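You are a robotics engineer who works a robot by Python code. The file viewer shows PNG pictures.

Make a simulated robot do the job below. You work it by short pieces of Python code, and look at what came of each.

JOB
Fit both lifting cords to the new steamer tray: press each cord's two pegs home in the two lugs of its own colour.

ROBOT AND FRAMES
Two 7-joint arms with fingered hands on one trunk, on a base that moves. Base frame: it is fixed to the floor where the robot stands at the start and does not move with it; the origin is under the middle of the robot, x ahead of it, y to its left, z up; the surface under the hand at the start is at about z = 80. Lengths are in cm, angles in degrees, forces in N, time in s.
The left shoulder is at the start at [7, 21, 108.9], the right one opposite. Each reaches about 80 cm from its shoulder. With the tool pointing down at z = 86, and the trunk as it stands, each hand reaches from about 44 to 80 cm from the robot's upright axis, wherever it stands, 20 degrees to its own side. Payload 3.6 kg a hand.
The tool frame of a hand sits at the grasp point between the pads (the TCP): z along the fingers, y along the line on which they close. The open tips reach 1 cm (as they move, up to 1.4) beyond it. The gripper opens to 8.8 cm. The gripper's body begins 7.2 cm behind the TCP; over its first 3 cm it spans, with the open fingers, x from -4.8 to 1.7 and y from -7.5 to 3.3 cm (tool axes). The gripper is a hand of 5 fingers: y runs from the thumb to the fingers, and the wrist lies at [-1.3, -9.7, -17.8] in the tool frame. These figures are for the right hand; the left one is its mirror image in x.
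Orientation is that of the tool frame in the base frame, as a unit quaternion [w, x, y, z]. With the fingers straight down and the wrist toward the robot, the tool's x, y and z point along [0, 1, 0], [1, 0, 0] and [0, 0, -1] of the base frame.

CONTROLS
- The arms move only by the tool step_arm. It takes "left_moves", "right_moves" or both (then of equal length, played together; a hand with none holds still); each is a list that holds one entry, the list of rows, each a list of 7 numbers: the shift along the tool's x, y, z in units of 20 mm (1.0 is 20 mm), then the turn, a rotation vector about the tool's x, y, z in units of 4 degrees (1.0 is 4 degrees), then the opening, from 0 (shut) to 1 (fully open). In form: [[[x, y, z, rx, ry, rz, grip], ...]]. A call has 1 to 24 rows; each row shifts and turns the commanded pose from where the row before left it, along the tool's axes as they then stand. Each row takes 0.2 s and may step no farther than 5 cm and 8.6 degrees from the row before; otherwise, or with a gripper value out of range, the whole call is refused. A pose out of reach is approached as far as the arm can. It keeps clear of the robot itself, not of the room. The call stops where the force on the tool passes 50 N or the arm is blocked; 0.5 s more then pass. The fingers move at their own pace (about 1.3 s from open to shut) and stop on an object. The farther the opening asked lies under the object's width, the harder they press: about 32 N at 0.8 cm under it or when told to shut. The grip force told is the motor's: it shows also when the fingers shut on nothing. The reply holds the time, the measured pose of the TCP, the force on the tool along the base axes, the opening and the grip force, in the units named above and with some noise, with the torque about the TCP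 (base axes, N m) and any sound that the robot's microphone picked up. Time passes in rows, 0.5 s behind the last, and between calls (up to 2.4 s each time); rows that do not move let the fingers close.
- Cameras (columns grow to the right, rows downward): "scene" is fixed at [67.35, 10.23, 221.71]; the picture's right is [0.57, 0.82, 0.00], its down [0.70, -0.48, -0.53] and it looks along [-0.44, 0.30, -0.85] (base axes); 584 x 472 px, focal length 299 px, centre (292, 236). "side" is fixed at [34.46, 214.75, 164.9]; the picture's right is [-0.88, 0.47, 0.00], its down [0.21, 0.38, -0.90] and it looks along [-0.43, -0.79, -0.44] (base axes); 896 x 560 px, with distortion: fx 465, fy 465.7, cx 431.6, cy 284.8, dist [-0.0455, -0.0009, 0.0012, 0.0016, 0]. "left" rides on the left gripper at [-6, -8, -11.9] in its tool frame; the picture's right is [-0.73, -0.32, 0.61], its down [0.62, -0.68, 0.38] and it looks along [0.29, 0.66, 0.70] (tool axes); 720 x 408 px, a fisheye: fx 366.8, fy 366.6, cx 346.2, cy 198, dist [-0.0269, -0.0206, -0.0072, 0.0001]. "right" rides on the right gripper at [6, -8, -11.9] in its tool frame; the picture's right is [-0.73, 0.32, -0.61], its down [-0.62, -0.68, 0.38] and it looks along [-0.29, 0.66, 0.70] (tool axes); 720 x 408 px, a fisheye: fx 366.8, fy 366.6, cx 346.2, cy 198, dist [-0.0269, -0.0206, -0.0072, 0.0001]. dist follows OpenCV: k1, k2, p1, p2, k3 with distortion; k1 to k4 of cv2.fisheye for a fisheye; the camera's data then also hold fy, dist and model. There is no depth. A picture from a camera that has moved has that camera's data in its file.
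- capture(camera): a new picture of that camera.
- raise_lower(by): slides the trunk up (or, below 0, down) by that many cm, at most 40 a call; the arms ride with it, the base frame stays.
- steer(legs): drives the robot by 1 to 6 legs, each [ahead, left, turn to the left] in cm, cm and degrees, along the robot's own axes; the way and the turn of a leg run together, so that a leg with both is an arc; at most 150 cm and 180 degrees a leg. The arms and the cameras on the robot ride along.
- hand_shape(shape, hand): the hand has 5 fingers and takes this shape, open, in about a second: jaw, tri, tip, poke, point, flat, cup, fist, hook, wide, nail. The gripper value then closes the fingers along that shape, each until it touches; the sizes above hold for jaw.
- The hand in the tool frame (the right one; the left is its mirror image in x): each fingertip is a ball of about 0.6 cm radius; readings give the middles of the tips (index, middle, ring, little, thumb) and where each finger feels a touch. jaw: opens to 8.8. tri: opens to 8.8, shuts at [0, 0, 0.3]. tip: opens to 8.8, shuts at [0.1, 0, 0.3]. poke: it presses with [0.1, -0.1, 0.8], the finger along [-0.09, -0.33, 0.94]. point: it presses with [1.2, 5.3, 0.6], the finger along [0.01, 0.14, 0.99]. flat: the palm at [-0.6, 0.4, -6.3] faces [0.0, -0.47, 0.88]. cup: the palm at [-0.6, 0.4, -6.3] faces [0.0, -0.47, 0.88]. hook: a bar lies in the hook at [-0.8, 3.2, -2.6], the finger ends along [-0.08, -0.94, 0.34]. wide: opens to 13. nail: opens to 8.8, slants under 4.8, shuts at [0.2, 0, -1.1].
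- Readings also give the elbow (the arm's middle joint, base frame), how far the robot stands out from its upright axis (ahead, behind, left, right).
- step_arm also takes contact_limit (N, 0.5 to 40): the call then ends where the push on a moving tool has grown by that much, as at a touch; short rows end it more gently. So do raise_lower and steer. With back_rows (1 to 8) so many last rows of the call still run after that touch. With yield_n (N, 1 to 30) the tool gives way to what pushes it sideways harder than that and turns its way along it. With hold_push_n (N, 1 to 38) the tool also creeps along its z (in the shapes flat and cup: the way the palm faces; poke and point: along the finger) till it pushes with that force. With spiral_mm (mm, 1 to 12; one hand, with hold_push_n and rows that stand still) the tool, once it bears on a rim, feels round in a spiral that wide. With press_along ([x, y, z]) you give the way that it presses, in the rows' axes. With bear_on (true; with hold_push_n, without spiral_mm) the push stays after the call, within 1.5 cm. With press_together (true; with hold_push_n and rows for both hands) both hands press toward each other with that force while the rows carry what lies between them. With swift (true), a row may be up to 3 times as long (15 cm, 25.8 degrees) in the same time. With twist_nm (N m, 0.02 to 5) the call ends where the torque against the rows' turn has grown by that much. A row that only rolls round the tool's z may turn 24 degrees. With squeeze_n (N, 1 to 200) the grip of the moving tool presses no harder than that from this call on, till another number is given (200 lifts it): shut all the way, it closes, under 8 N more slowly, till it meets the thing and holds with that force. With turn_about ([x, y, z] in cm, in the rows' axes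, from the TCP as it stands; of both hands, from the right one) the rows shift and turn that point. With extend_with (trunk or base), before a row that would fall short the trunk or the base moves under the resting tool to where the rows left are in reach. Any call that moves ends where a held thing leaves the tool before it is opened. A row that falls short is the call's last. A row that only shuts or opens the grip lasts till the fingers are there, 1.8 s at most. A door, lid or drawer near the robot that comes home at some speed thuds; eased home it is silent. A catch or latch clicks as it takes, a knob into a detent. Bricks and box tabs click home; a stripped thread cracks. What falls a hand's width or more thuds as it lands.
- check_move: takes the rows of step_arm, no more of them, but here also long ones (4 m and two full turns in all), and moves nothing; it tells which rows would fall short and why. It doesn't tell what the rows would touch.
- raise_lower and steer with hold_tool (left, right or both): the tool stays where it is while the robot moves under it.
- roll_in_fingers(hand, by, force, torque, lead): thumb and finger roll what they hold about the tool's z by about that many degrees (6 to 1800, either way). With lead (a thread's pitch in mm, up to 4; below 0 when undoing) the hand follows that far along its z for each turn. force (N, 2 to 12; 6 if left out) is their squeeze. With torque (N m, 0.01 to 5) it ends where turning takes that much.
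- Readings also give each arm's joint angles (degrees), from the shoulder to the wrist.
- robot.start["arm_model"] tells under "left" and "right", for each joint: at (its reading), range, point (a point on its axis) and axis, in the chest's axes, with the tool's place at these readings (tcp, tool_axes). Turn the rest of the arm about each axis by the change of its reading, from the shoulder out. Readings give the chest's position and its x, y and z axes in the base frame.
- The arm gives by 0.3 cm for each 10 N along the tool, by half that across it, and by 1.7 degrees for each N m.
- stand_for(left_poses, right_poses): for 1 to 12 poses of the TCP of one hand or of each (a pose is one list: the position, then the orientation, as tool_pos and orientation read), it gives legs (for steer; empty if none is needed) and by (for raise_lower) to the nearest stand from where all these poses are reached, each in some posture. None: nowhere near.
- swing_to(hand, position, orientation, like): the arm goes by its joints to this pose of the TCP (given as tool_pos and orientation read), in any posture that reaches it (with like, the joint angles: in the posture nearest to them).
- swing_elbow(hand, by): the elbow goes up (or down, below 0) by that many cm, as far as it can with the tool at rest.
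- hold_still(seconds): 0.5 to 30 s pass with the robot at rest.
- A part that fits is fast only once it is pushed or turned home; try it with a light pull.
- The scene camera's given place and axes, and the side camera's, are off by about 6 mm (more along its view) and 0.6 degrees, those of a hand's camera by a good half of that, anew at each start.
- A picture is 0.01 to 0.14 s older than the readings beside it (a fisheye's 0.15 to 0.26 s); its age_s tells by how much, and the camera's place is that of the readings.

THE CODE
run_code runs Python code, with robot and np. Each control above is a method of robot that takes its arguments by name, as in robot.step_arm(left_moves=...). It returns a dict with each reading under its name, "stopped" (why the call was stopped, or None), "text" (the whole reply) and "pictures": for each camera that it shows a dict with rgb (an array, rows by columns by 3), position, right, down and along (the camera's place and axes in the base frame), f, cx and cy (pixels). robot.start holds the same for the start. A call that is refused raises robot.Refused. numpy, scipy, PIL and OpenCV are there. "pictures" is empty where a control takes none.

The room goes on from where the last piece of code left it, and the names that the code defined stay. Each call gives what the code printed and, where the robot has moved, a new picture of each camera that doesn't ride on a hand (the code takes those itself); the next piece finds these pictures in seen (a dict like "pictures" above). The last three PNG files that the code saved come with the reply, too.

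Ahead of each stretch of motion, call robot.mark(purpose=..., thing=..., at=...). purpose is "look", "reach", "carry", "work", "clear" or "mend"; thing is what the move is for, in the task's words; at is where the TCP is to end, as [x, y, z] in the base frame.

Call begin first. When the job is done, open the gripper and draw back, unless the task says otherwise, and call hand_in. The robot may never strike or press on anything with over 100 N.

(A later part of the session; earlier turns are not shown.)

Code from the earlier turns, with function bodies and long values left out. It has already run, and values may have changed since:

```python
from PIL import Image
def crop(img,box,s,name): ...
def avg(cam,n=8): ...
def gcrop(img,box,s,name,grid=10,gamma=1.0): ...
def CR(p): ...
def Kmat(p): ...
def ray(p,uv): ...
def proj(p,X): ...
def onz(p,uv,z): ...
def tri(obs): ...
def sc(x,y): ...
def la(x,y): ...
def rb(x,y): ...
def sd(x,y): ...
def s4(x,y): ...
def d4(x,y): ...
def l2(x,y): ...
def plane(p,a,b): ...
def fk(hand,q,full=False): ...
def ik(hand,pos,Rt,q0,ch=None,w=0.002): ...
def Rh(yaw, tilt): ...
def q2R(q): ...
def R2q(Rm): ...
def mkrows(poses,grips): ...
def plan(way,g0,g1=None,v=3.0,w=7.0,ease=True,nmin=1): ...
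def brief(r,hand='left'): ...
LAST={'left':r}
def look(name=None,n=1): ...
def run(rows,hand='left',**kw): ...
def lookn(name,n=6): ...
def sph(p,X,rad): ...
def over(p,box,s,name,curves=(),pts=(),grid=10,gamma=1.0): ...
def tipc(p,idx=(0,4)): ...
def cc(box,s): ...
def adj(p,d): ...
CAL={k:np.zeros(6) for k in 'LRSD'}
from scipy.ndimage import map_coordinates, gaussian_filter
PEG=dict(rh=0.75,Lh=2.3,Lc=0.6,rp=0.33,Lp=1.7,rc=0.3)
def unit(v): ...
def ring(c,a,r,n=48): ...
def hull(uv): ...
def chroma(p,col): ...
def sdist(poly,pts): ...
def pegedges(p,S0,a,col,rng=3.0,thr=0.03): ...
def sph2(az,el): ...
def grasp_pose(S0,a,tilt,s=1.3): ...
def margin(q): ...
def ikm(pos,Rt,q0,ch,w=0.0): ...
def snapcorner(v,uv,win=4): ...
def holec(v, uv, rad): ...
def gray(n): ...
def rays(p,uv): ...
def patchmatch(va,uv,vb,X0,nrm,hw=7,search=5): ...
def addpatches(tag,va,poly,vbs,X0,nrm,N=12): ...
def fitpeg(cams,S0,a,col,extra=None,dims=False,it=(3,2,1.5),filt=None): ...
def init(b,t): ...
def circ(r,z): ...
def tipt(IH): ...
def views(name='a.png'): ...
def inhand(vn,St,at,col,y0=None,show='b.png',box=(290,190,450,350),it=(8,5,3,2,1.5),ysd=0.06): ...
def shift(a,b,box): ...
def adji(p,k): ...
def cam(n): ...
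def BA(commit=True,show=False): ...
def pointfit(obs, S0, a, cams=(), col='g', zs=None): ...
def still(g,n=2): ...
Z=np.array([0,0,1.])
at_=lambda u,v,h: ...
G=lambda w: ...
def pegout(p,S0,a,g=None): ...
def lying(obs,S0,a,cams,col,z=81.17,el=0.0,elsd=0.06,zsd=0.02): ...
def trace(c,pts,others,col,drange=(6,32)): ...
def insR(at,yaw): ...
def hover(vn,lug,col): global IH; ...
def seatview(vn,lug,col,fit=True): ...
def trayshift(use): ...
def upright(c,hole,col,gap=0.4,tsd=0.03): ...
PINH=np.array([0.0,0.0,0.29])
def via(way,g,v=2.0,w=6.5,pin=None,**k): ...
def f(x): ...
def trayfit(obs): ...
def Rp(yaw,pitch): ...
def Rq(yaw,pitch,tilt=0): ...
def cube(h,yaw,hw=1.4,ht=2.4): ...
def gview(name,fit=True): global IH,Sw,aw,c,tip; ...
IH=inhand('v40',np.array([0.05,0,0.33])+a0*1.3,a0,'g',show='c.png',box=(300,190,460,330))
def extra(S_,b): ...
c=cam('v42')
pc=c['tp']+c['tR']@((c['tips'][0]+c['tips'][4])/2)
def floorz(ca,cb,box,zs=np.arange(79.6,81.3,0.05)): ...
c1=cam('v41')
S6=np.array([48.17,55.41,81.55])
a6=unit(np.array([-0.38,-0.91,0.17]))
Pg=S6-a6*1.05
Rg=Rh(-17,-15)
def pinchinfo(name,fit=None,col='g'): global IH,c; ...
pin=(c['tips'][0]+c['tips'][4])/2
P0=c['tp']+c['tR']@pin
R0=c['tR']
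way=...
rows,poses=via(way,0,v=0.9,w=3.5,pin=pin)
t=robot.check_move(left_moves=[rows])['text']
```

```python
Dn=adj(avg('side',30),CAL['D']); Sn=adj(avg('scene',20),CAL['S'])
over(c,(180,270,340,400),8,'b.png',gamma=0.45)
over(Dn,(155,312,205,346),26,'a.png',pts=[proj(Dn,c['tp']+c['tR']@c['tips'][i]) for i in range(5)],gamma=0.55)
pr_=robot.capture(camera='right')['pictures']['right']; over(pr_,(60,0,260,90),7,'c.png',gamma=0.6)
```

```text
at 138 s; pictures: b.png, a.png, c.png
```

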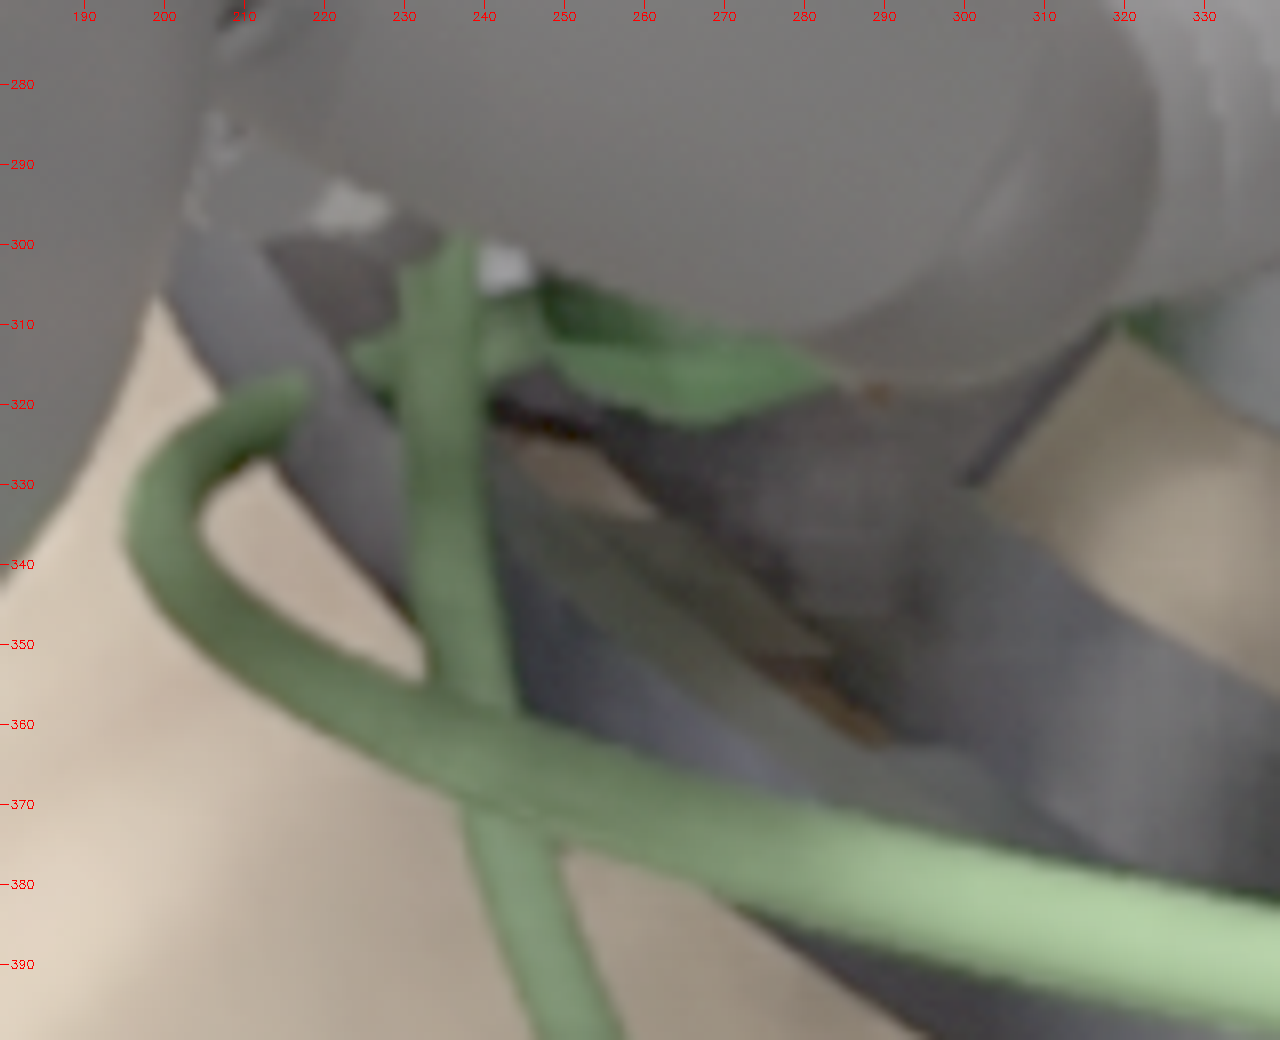

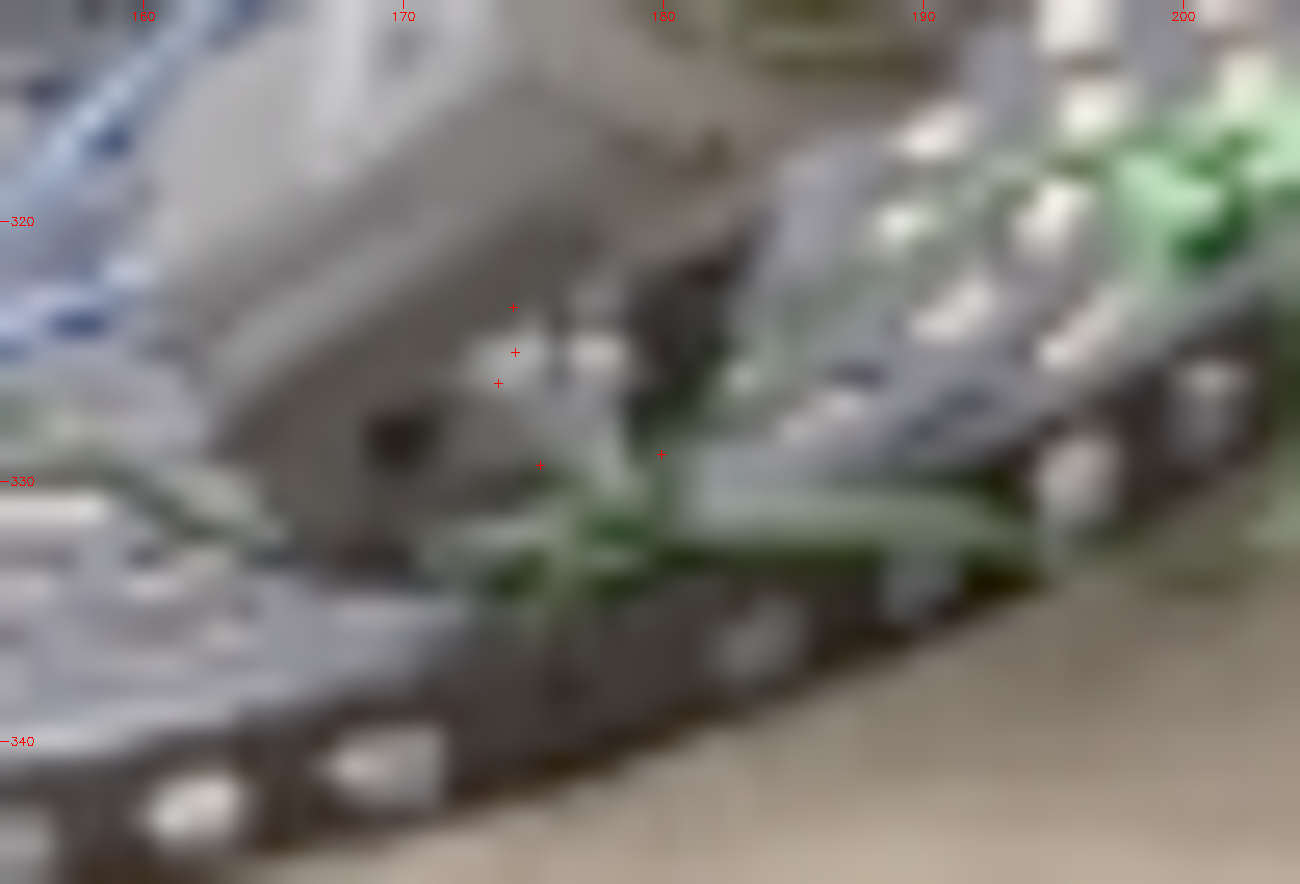

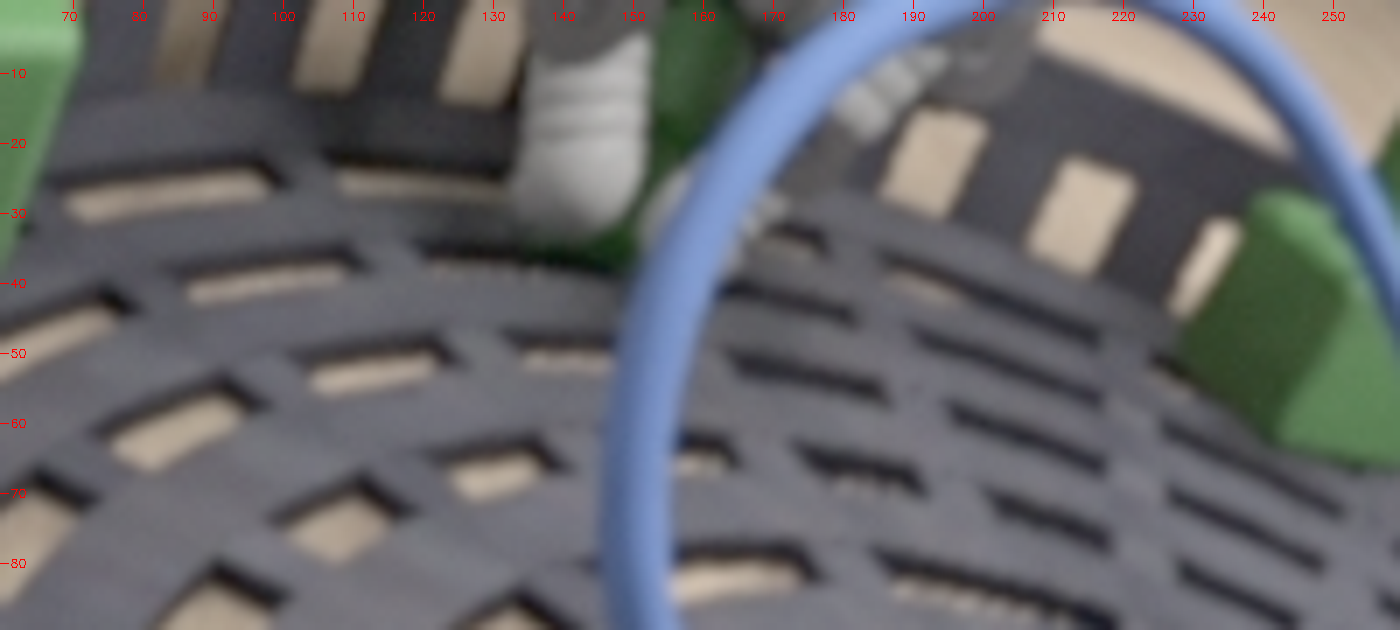

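```python
P0=c['tp']+c['tR']@PINH; R0=c['tR']
way=[(P0,R0),(P0+[0,0.1,1.3],Rh(-13,-20)),(np.array([48.3,55.4,83.2]),Rh(-13,-17))]
rows,poses=via(way,G(3.2),v=1.0,w=4)
t=robot.check_move(left_moves=[rows])['text']; print(len(rows),t[:80]); assert t.startswith('every')
robot.mark(purpose='mend',thing='second peg of the green cord',at=[48.5,56.3,82.0])
r=run(rows+still(G(3.2),3),contact_limit=5)
v=lookn('v45'); c=cam('v45'); over(c,(180,170,460,400),5,'b.png',gamma=0.6)
Dn=adj(avg('side',30),CAL['D']); Sn=adj(avg('scene',20),CAL['S'])
over(Dn,(155,312,205,346),26,'a.png',gamma=0.55)
pr_=robot.capture(camera='right')['pictures']['right']; pr_['rgb']=avg('right',8)['rgb']; over(pr_,(100,0,220,60),10,'c.png',gamma=0.6)
```

```text
5 every row is in reach
left fingertips at the last pose, as now bent (base frame)
{'stopped': None, 'clock': 139.8, 'tool_pos': [48.34, 55.32, 83.59], 'orientation': [0.094, 0.774, 0.616, -0.115], 'ft_force': [0.7, 0.2, -0.6], 'mean force': [-0.06, 0.21, -0.1], 'ft_torque': [-0.01, 0.01, 0.02], 'gripper_width': 3.02, 'finger_force': 0.0, 'fingertips': [[0.0, 2.19, 0.28], [0.83, -0.37, -3.9], [2.14, -0.62, -4.69], [3.08, -0.66, -5.21], [0.02, -2.34, 0.27]], 'joint angles': [-43.4, 103.5, 50.7, 57.9, 128.1, -77.4, -29.6], 'elbow': [14.84, 50.49, 94.59], "left joints allow a turn about the tool's z of": [10.0, -110.0]}
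  >> left joints allow a turn about the tool's z of: [10.0, -110.0]
at 140 s; pictures: scene, side, b.png, a.png, c.png
```

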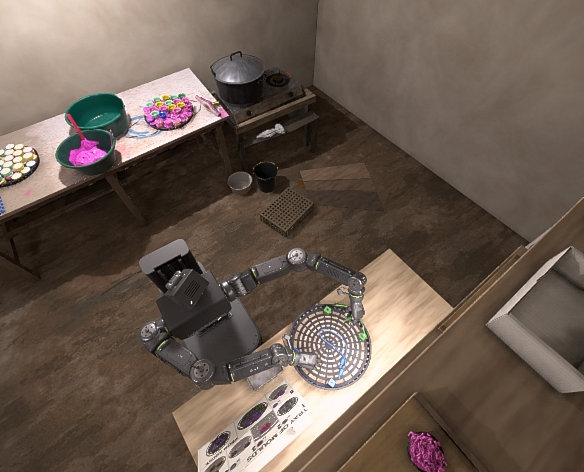

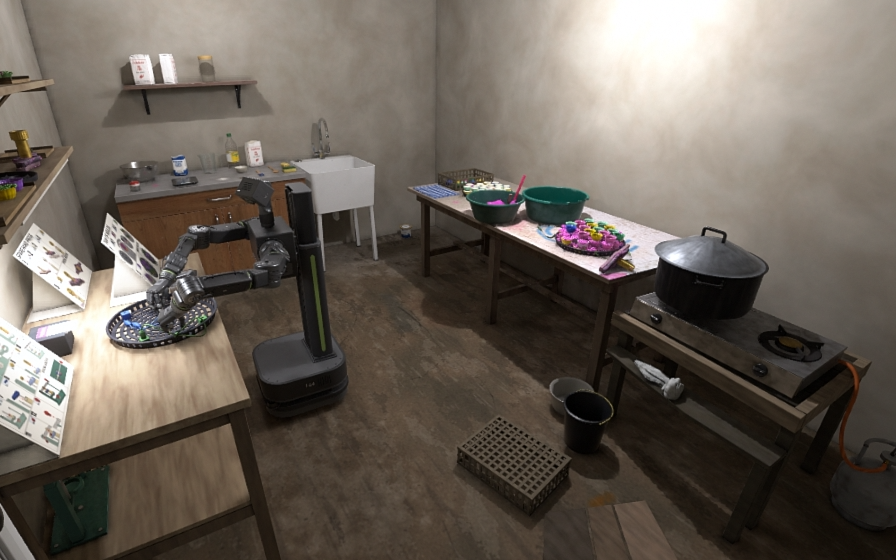

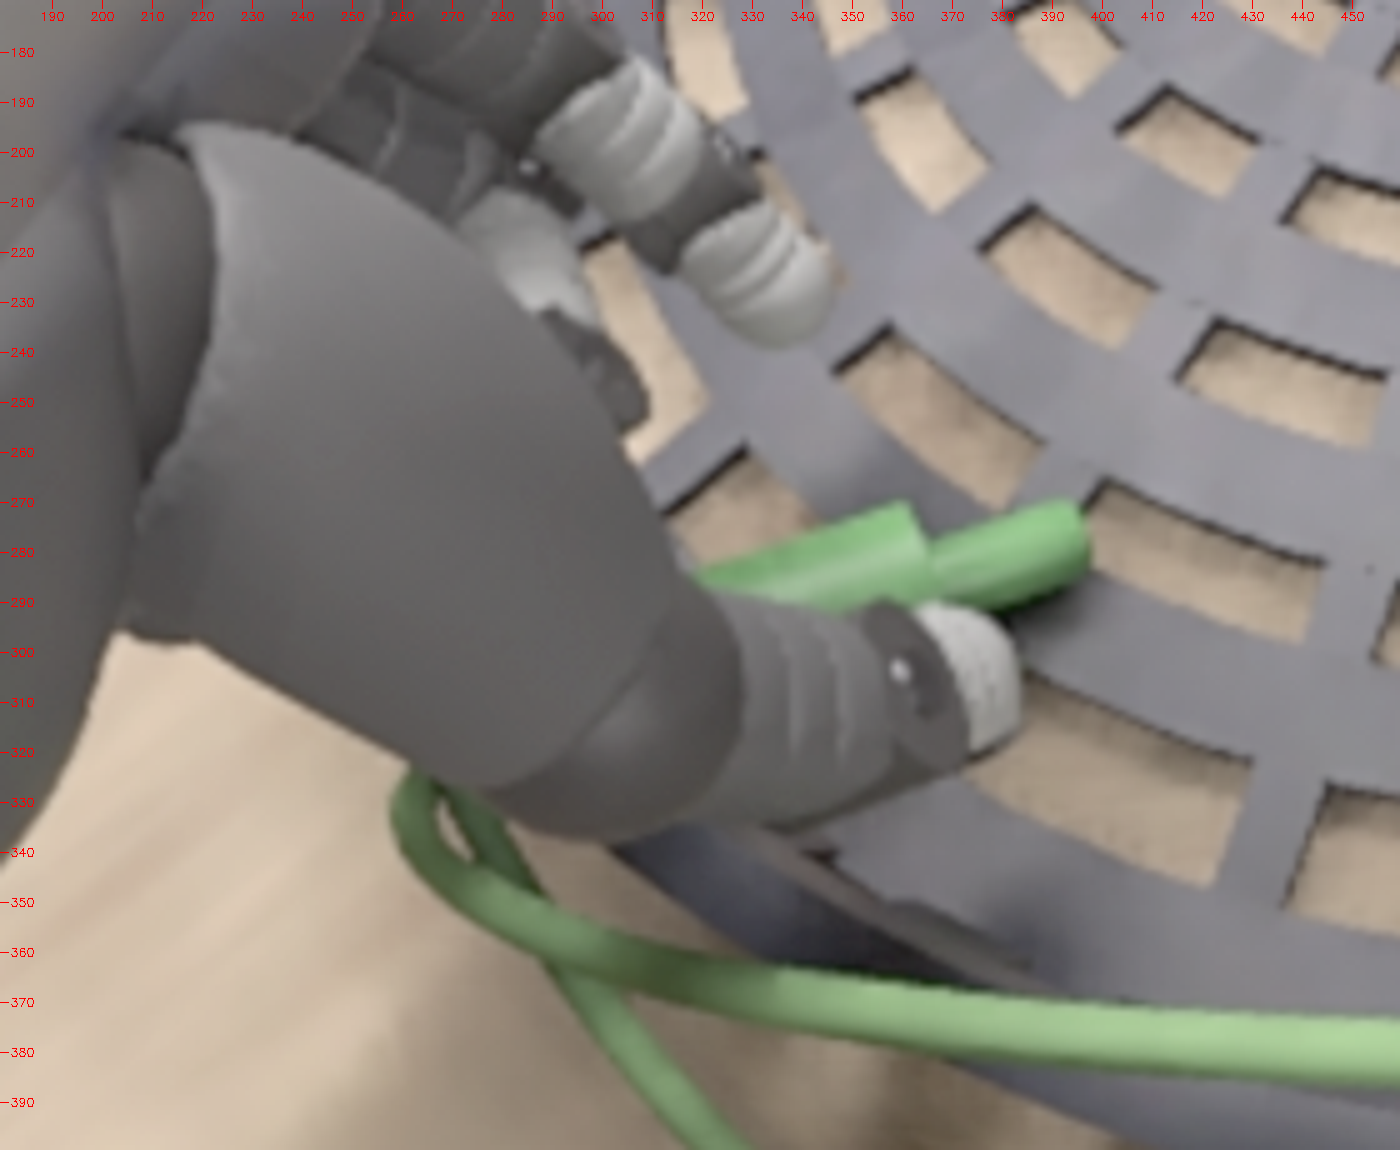

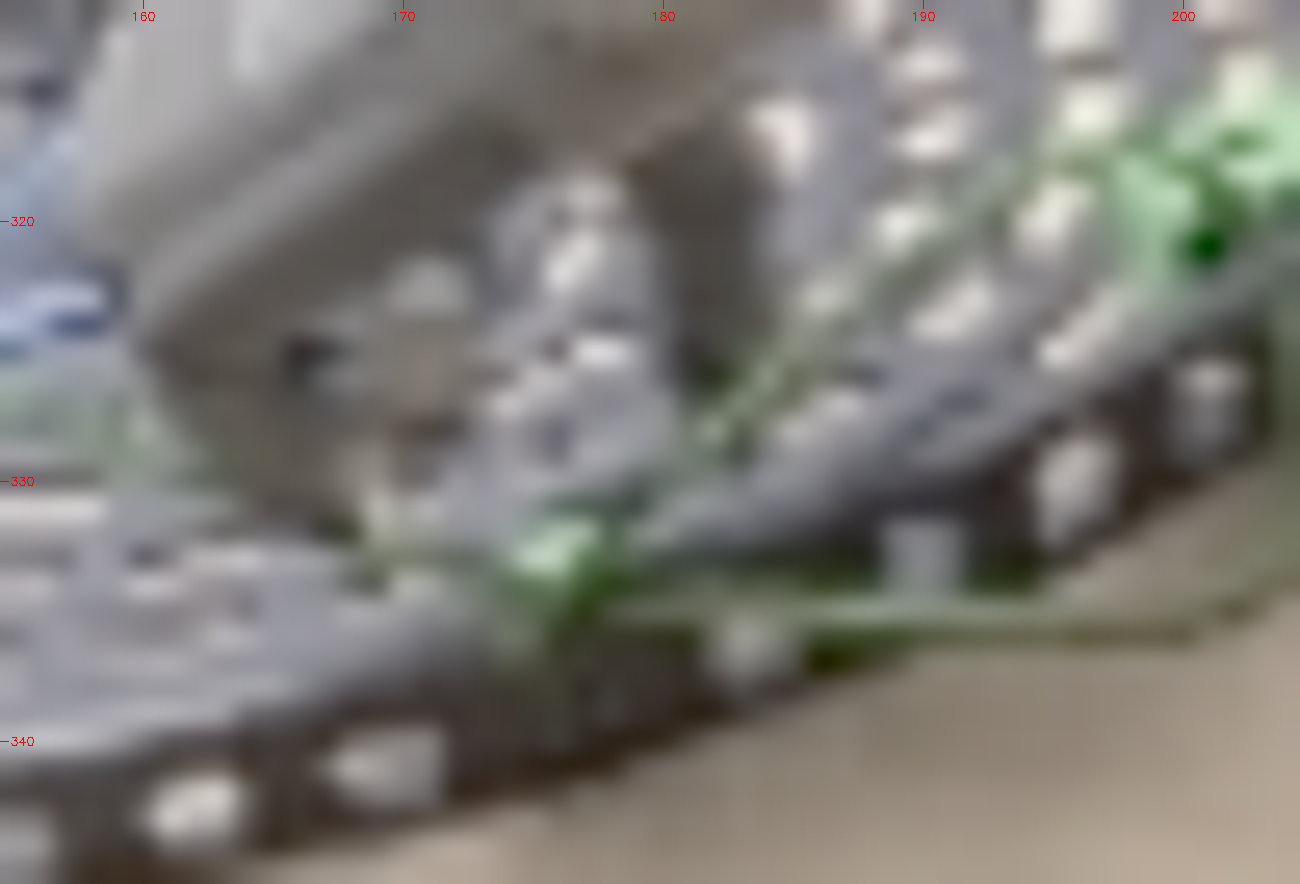

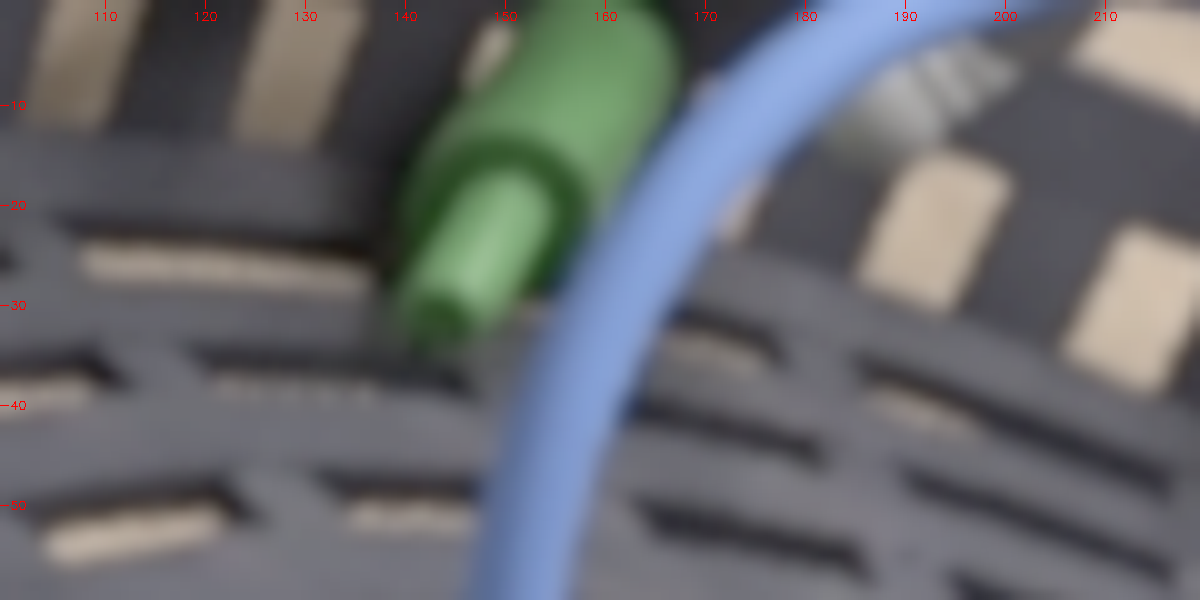

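```python
cr=adj(pr_,CAL['R'])
Tt,e=tri([(c,np.array([396,277.])),(cr,np.array([143,31.5]))]); print(Tt,e)
Sh,e=tri([(c,np.array([365,286.])),(cr,np.array([149.3,21.7]))]); print(Sh,e,np.linalg.norm(Tt-Sh),unit(Tt-Sh))
# slot corner seen by both, as a check of the right camera
print(onz(c,(396.5,271),80.3),onz(cr,(147,39),80.3),onz(cr,(120,36),80.3),onz(c,(444,283),80.3))
obs=[(cr,PEG['Lp'],np.array([143,31.5]),1.5),(cr,0,np.array([149.3,21.7]),1.5)]
S7,a7,Es=fitpeg([c,cr],Sh,unit(Tt-Sh),'g',extra=extra,it=(3,2,1.5))
print('yaw',np.degrees(np.arctan2(a7[0],-a7[1])),'el',np.degrees(np.arcsin(a7[2])),'tip',S7+a7*PEG['Lp'],'pinch',S7-a7*1.2,'back',S7-a7*2.95)
i1=over(c,(305,250,415,320),8,'b.png',pegout(c,S7,a7),gamma=0.6)
i2=over(cr,(125,0,180,35),16,'b.png',pegout(cr,S7,a7),gamma=0.6)
Image.fromarray(np.hstack([i1,i2])).save('b.png')
over(Dn,(155,312,205,346),26,'a.png',pegout(Dn,S7,a7),gamma=0.55)
```

```text
[47.57 54.16 80.66] [array([0.5, 0.7]), array([ 1.4, -0. ])]
[48.04 55.6  81.11] [array([0.5, 0.7]), array([ 1.6, -0.1])] 1.5785411571224024 [-0.3  -0.91 -0.29]
[48.04 53.92 80.3 ] [47.94 53.65 80.3 ] [45.54 52.85 80.3 ] [45.84 52.62 80.3 ]
fit S [48.04 55.58 81.23] a [-0.25 -0.93 -0.26] med res 0.41 116 
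yaw -15.025886582878046 el -14.981719676537548 tip [47.64 54.08 80.82] pinch [48.34 56.7  81.54] back [48.78 58.34 82.  ]
at 140 s; pictures: b.png, a.png
```

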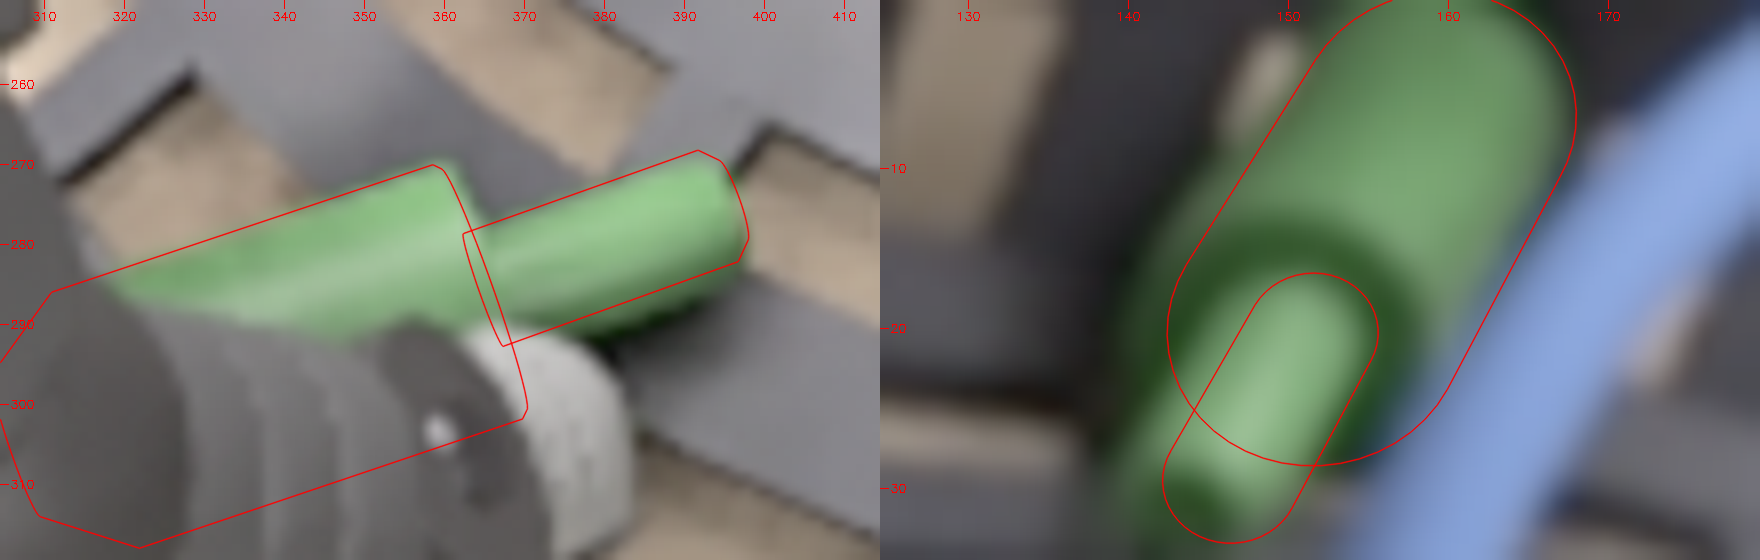

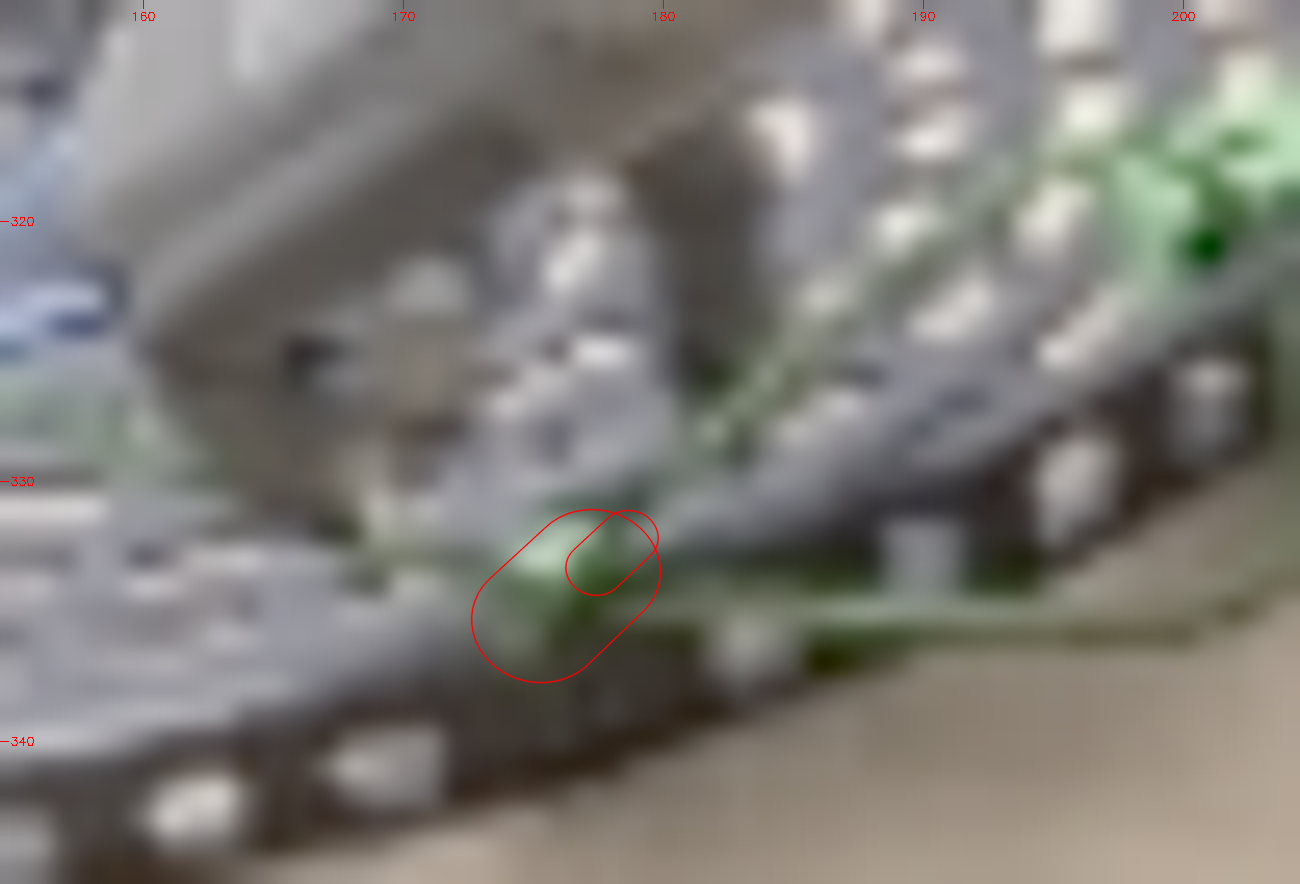

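```python
Pg=S7-a7*1.2-Z*0.1; Rg=Rh(-15,-11); P0=c['tp']+c['tR']@PINH
rows,poses=via([(P0,c['tR']),(Pg+Z*0.7+[-0.1,-0.3,0],Rh(-15,-12)),(Pg,Rg)],G(3.2),v=0.8,w=4)
t=robot.check_move(left_moves=[rows])['text']; print(len(rows),t[:80]); assert t.startswith('every')
r=run(rows+still(G(3.2),3),contact_limit=5)
v=lookn('v46'); c=cam('v46'); pr_=avg('right',8); cr=adj(pr_,CAL['R'])
print('tips',[(c['tp']+c['tR']@c['tips'][i]).round(2) for i in(0,4)],'target',Pg)
S8,a8,Es=fitpeg([c,cr],S7,a7,'g',it=(6,4,2,1.5))
pc=c['tp']+c['tR']@((c['tips'][0]+c['tips'][4])/2); d=pc-S8; print('s',d@a8,'off',d-a8*(d@a8),'yaw',np.degrees(np.arctan2(a8[0],-a8[1])),'el',np.degrees(np.arcsin(a8[2])))
tp_=[c['tp']+c['tR']@c['tips'][i] for i in(0,4)]
over(c,(280,190,440,330),7,'b.png',pegout(c,S8,a8),[proj(c,x) for x in tp_],gamma=0.6)
over(cr,(110,0,200,45),14,'a.png',pegout(cr,S8,a8),[proj(cr,x) for x in tp_],gamma=0.6)
```

```text
4 every row is in reach
left fingertips at the last pose, as now bent (base frame)
{'stopped': "stopped in row 5 (left hand): the force on the tool changed by as much as was asked; the commanded pose now lies on the row's line, as far along as the tool got", 'clock': 141.5, 'tool_pos': [48.19, 56.51, 82.3], 'orientation': [0.062, 0.79, 0.605, -0.078], 'ft_force': [0.6, -1.9, 1.9], 'ft_torque': [0.04, 0.04, -0.01], 'gripper_width': 3.23, 'finger_force': 0.0, 'fingertips': [[0.0, 2.19, 0.28], [0.83, -0.37, -3.9], [2.08, -0.57, -4.68], [3.08, -0.66, -5.21], [-0.1, -2.09, 0.18]], 'touch': [None, None, None, None, [0.47, -3.17, -0.89]], 'joint angles': [-42.6, 102.1, 49.9, 60.1, 124.3, -75.3, -33.1], 'elbow': [14.29, 50.6, 94.16], "left joints allow a turn about the tool's z of": [10.0, -120.0]}
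  >> left joints allow a turn about the tool's z of: [10.0, -120.0]
  >> stopped in row 5 (left hand): the force on the tool changed by as much as was asked; the commanded pose now lies on the row's line, as far along as the tool got
tips [array([50.34, 55.81, 82.01]), array([46.18, 56.84, 82.12])] target [48.34 56.7  81.44]
fit S [48.22 55.31 81.32] a [-0.21 -0.96 -0.18] med res 0.4 155 
s -1.1120794539978918 off [-0.2  -0.06  0.54] yaw -12.476116997823393 el -10.579305451095284
at 141 s; pictures: scene, side, b.png, a.png
```

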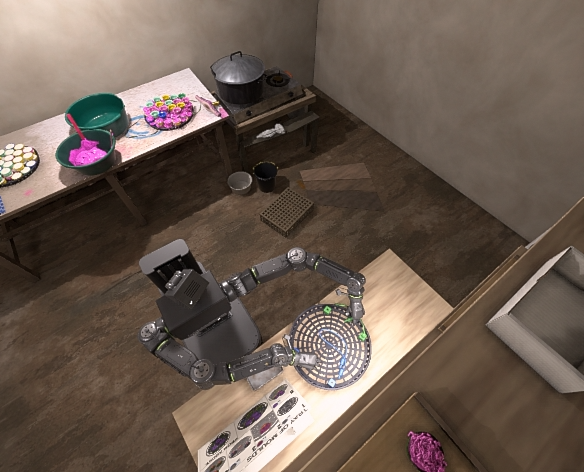

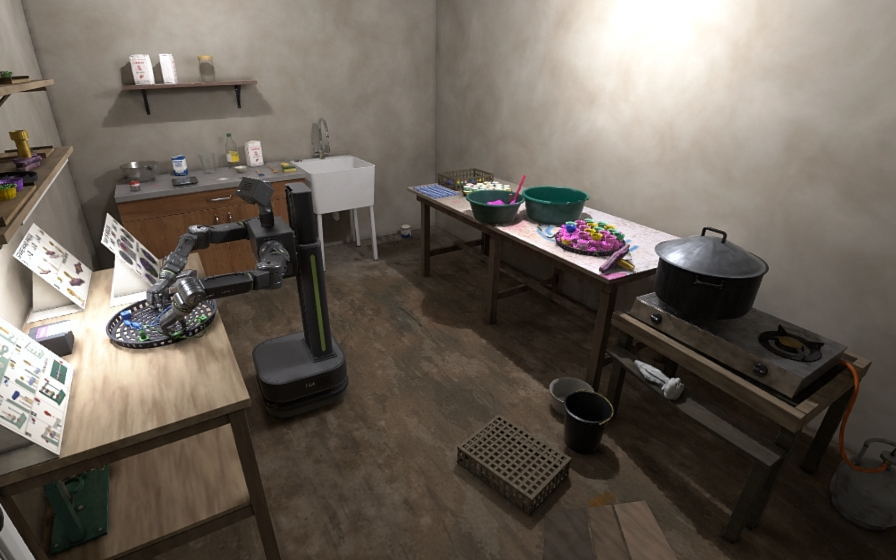

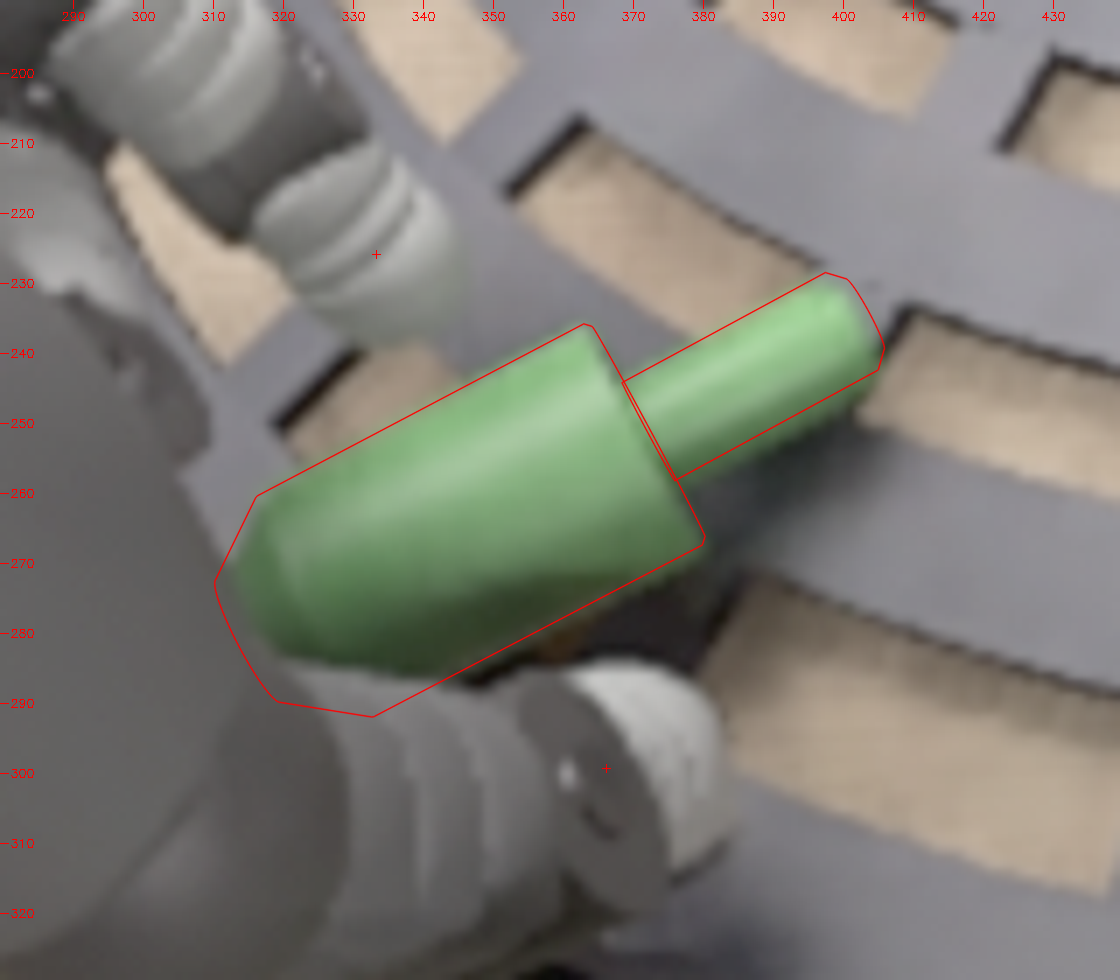

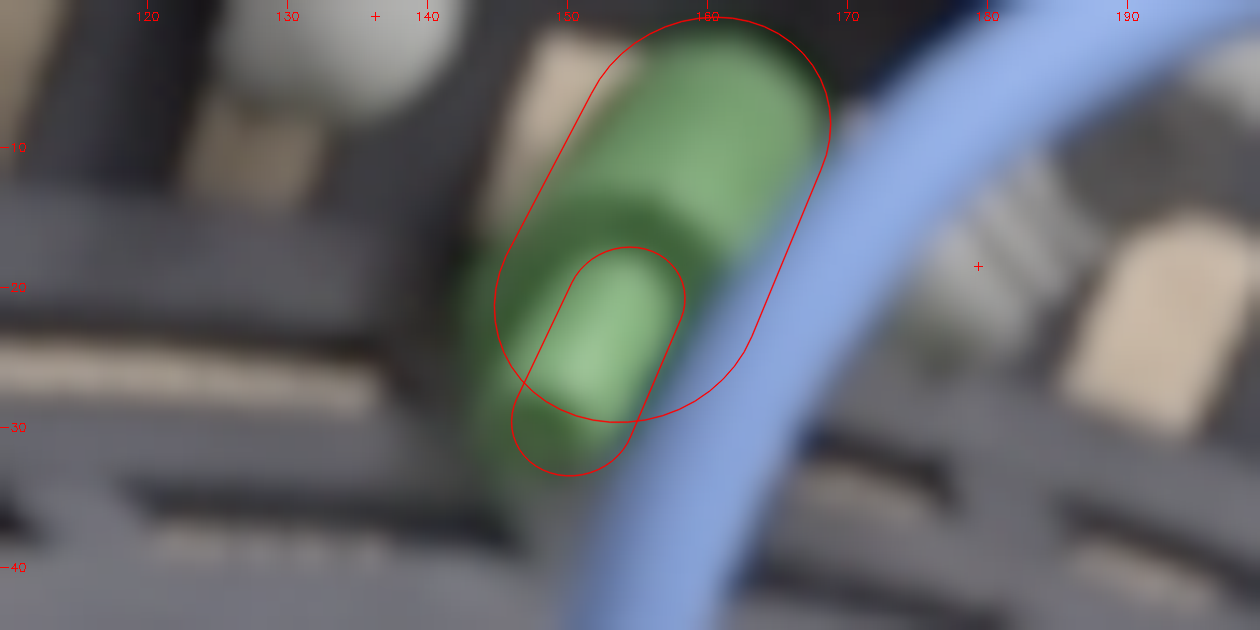

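```python
P0=c['tp']+c['tR']@PINH; R0=c['tR']; Pg=S8-a8*1.1; Pg[2]=pc[2]-0.58; Rg=Rh(-9,-12); print(P0,Pg)
ps=[(P0,R0),(np.array([*(P0[:2]*0.3+Pg[:2]*0.7),P0[2]]),Rh(-12,-11.5)),(Pg+Z*0.3,Rg),(Pg,Rg)]
rows=mkrows([(p-R_@PINH,R_) for p,R_ in ps],[G(2.3)]*3)
t=robot.check_move(left_moves=[rows])['text']; assert t.startswith('every')
r=run(rows+still(G(2.3),3),contact_limit=6)
v=lookn('v47'); c=cam('v47'); pr_=avg('right',8); cr=adj(pr_,CAL['R'])
S8,a8,Es=fitpeg([c,cr],S8,a8,'g',it=(6,4,2,1.5))
pc=c['tp']+c['tR']@((c['tips'][0]+c['tips'][4])/2); d=pc-S8; print('pinch',pc,'s',d@a8,'off',d-a8*(d@a8),'yaw',np.degrees(np.arctan2(a8[0],-a8[1])),'el',np.degrees(np.arcsin(a8[2])))
tp_=[c['tp']+c['tR']@c['tips'][i] for i in(0,4)]
over(c,(280,190,440,330),7,'b.png',pegout(c,S8,a8),[proj(c,x) for x in tp_],gamma=0.6)
over(cr,(110,0,200,45),14,'a.png',pegout(cr,S8,a8),[proj(cr,x) for x in tp_],gamma=0.6)
```

```text
[48.22 56.37 82.  ] [48.45 56.37 81.49]
{'stopped': 'stopped in row 6 (left hand): the held thing left the tool; the commanded pose is now the measured one', 'clock': 143.0, 'tool_pos': [48.45, 56.45, 81.66], 'orientation': [0.072, 0.757, 0.644, -0.079], 'ft_force': [0.5, -0.7, 0.6], 'mean force': [-0.07, -0.3, 0.52], 'ft_torque': [0.03, -0.04, -0.01], 'gripper_width': 2.02, 'finger_force': 0.1, 'fingertips': [[0.01, 1.8, 0.44], [0.74, -0.29, -4.08], [2.08, -0.57, -4.68], [3.11, -0.73, -5.1], [0.1, -1.87, 0.38]], 'joint angles': [-40.8, 100.0, 48.9, 64.1, 120.5, -71.7, -25.8], 'elbow': [13.39, 50.76, 93.51], "left joints allow a turn about the tool's z of": [20.0, -120.0]}
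  >> left joints allow a turn about the tool's z of: [20.0, -120.0]
  >> stopped in row 6 (left hand): the held thing left the tool; the commanded pose is now the measured one
fit S [47.96 55.43 81.35] a [-0.43 -0.89  0.14] med res 0.45 155 
pinch [48.33 56.48 81.3 ] s -1.1053727919479106 off [-0.1   0.07  0.11] yaw -25.983406344586868 el 8.119815364830458
at 143 s; pictures: scene, side, b.png, a.png
```

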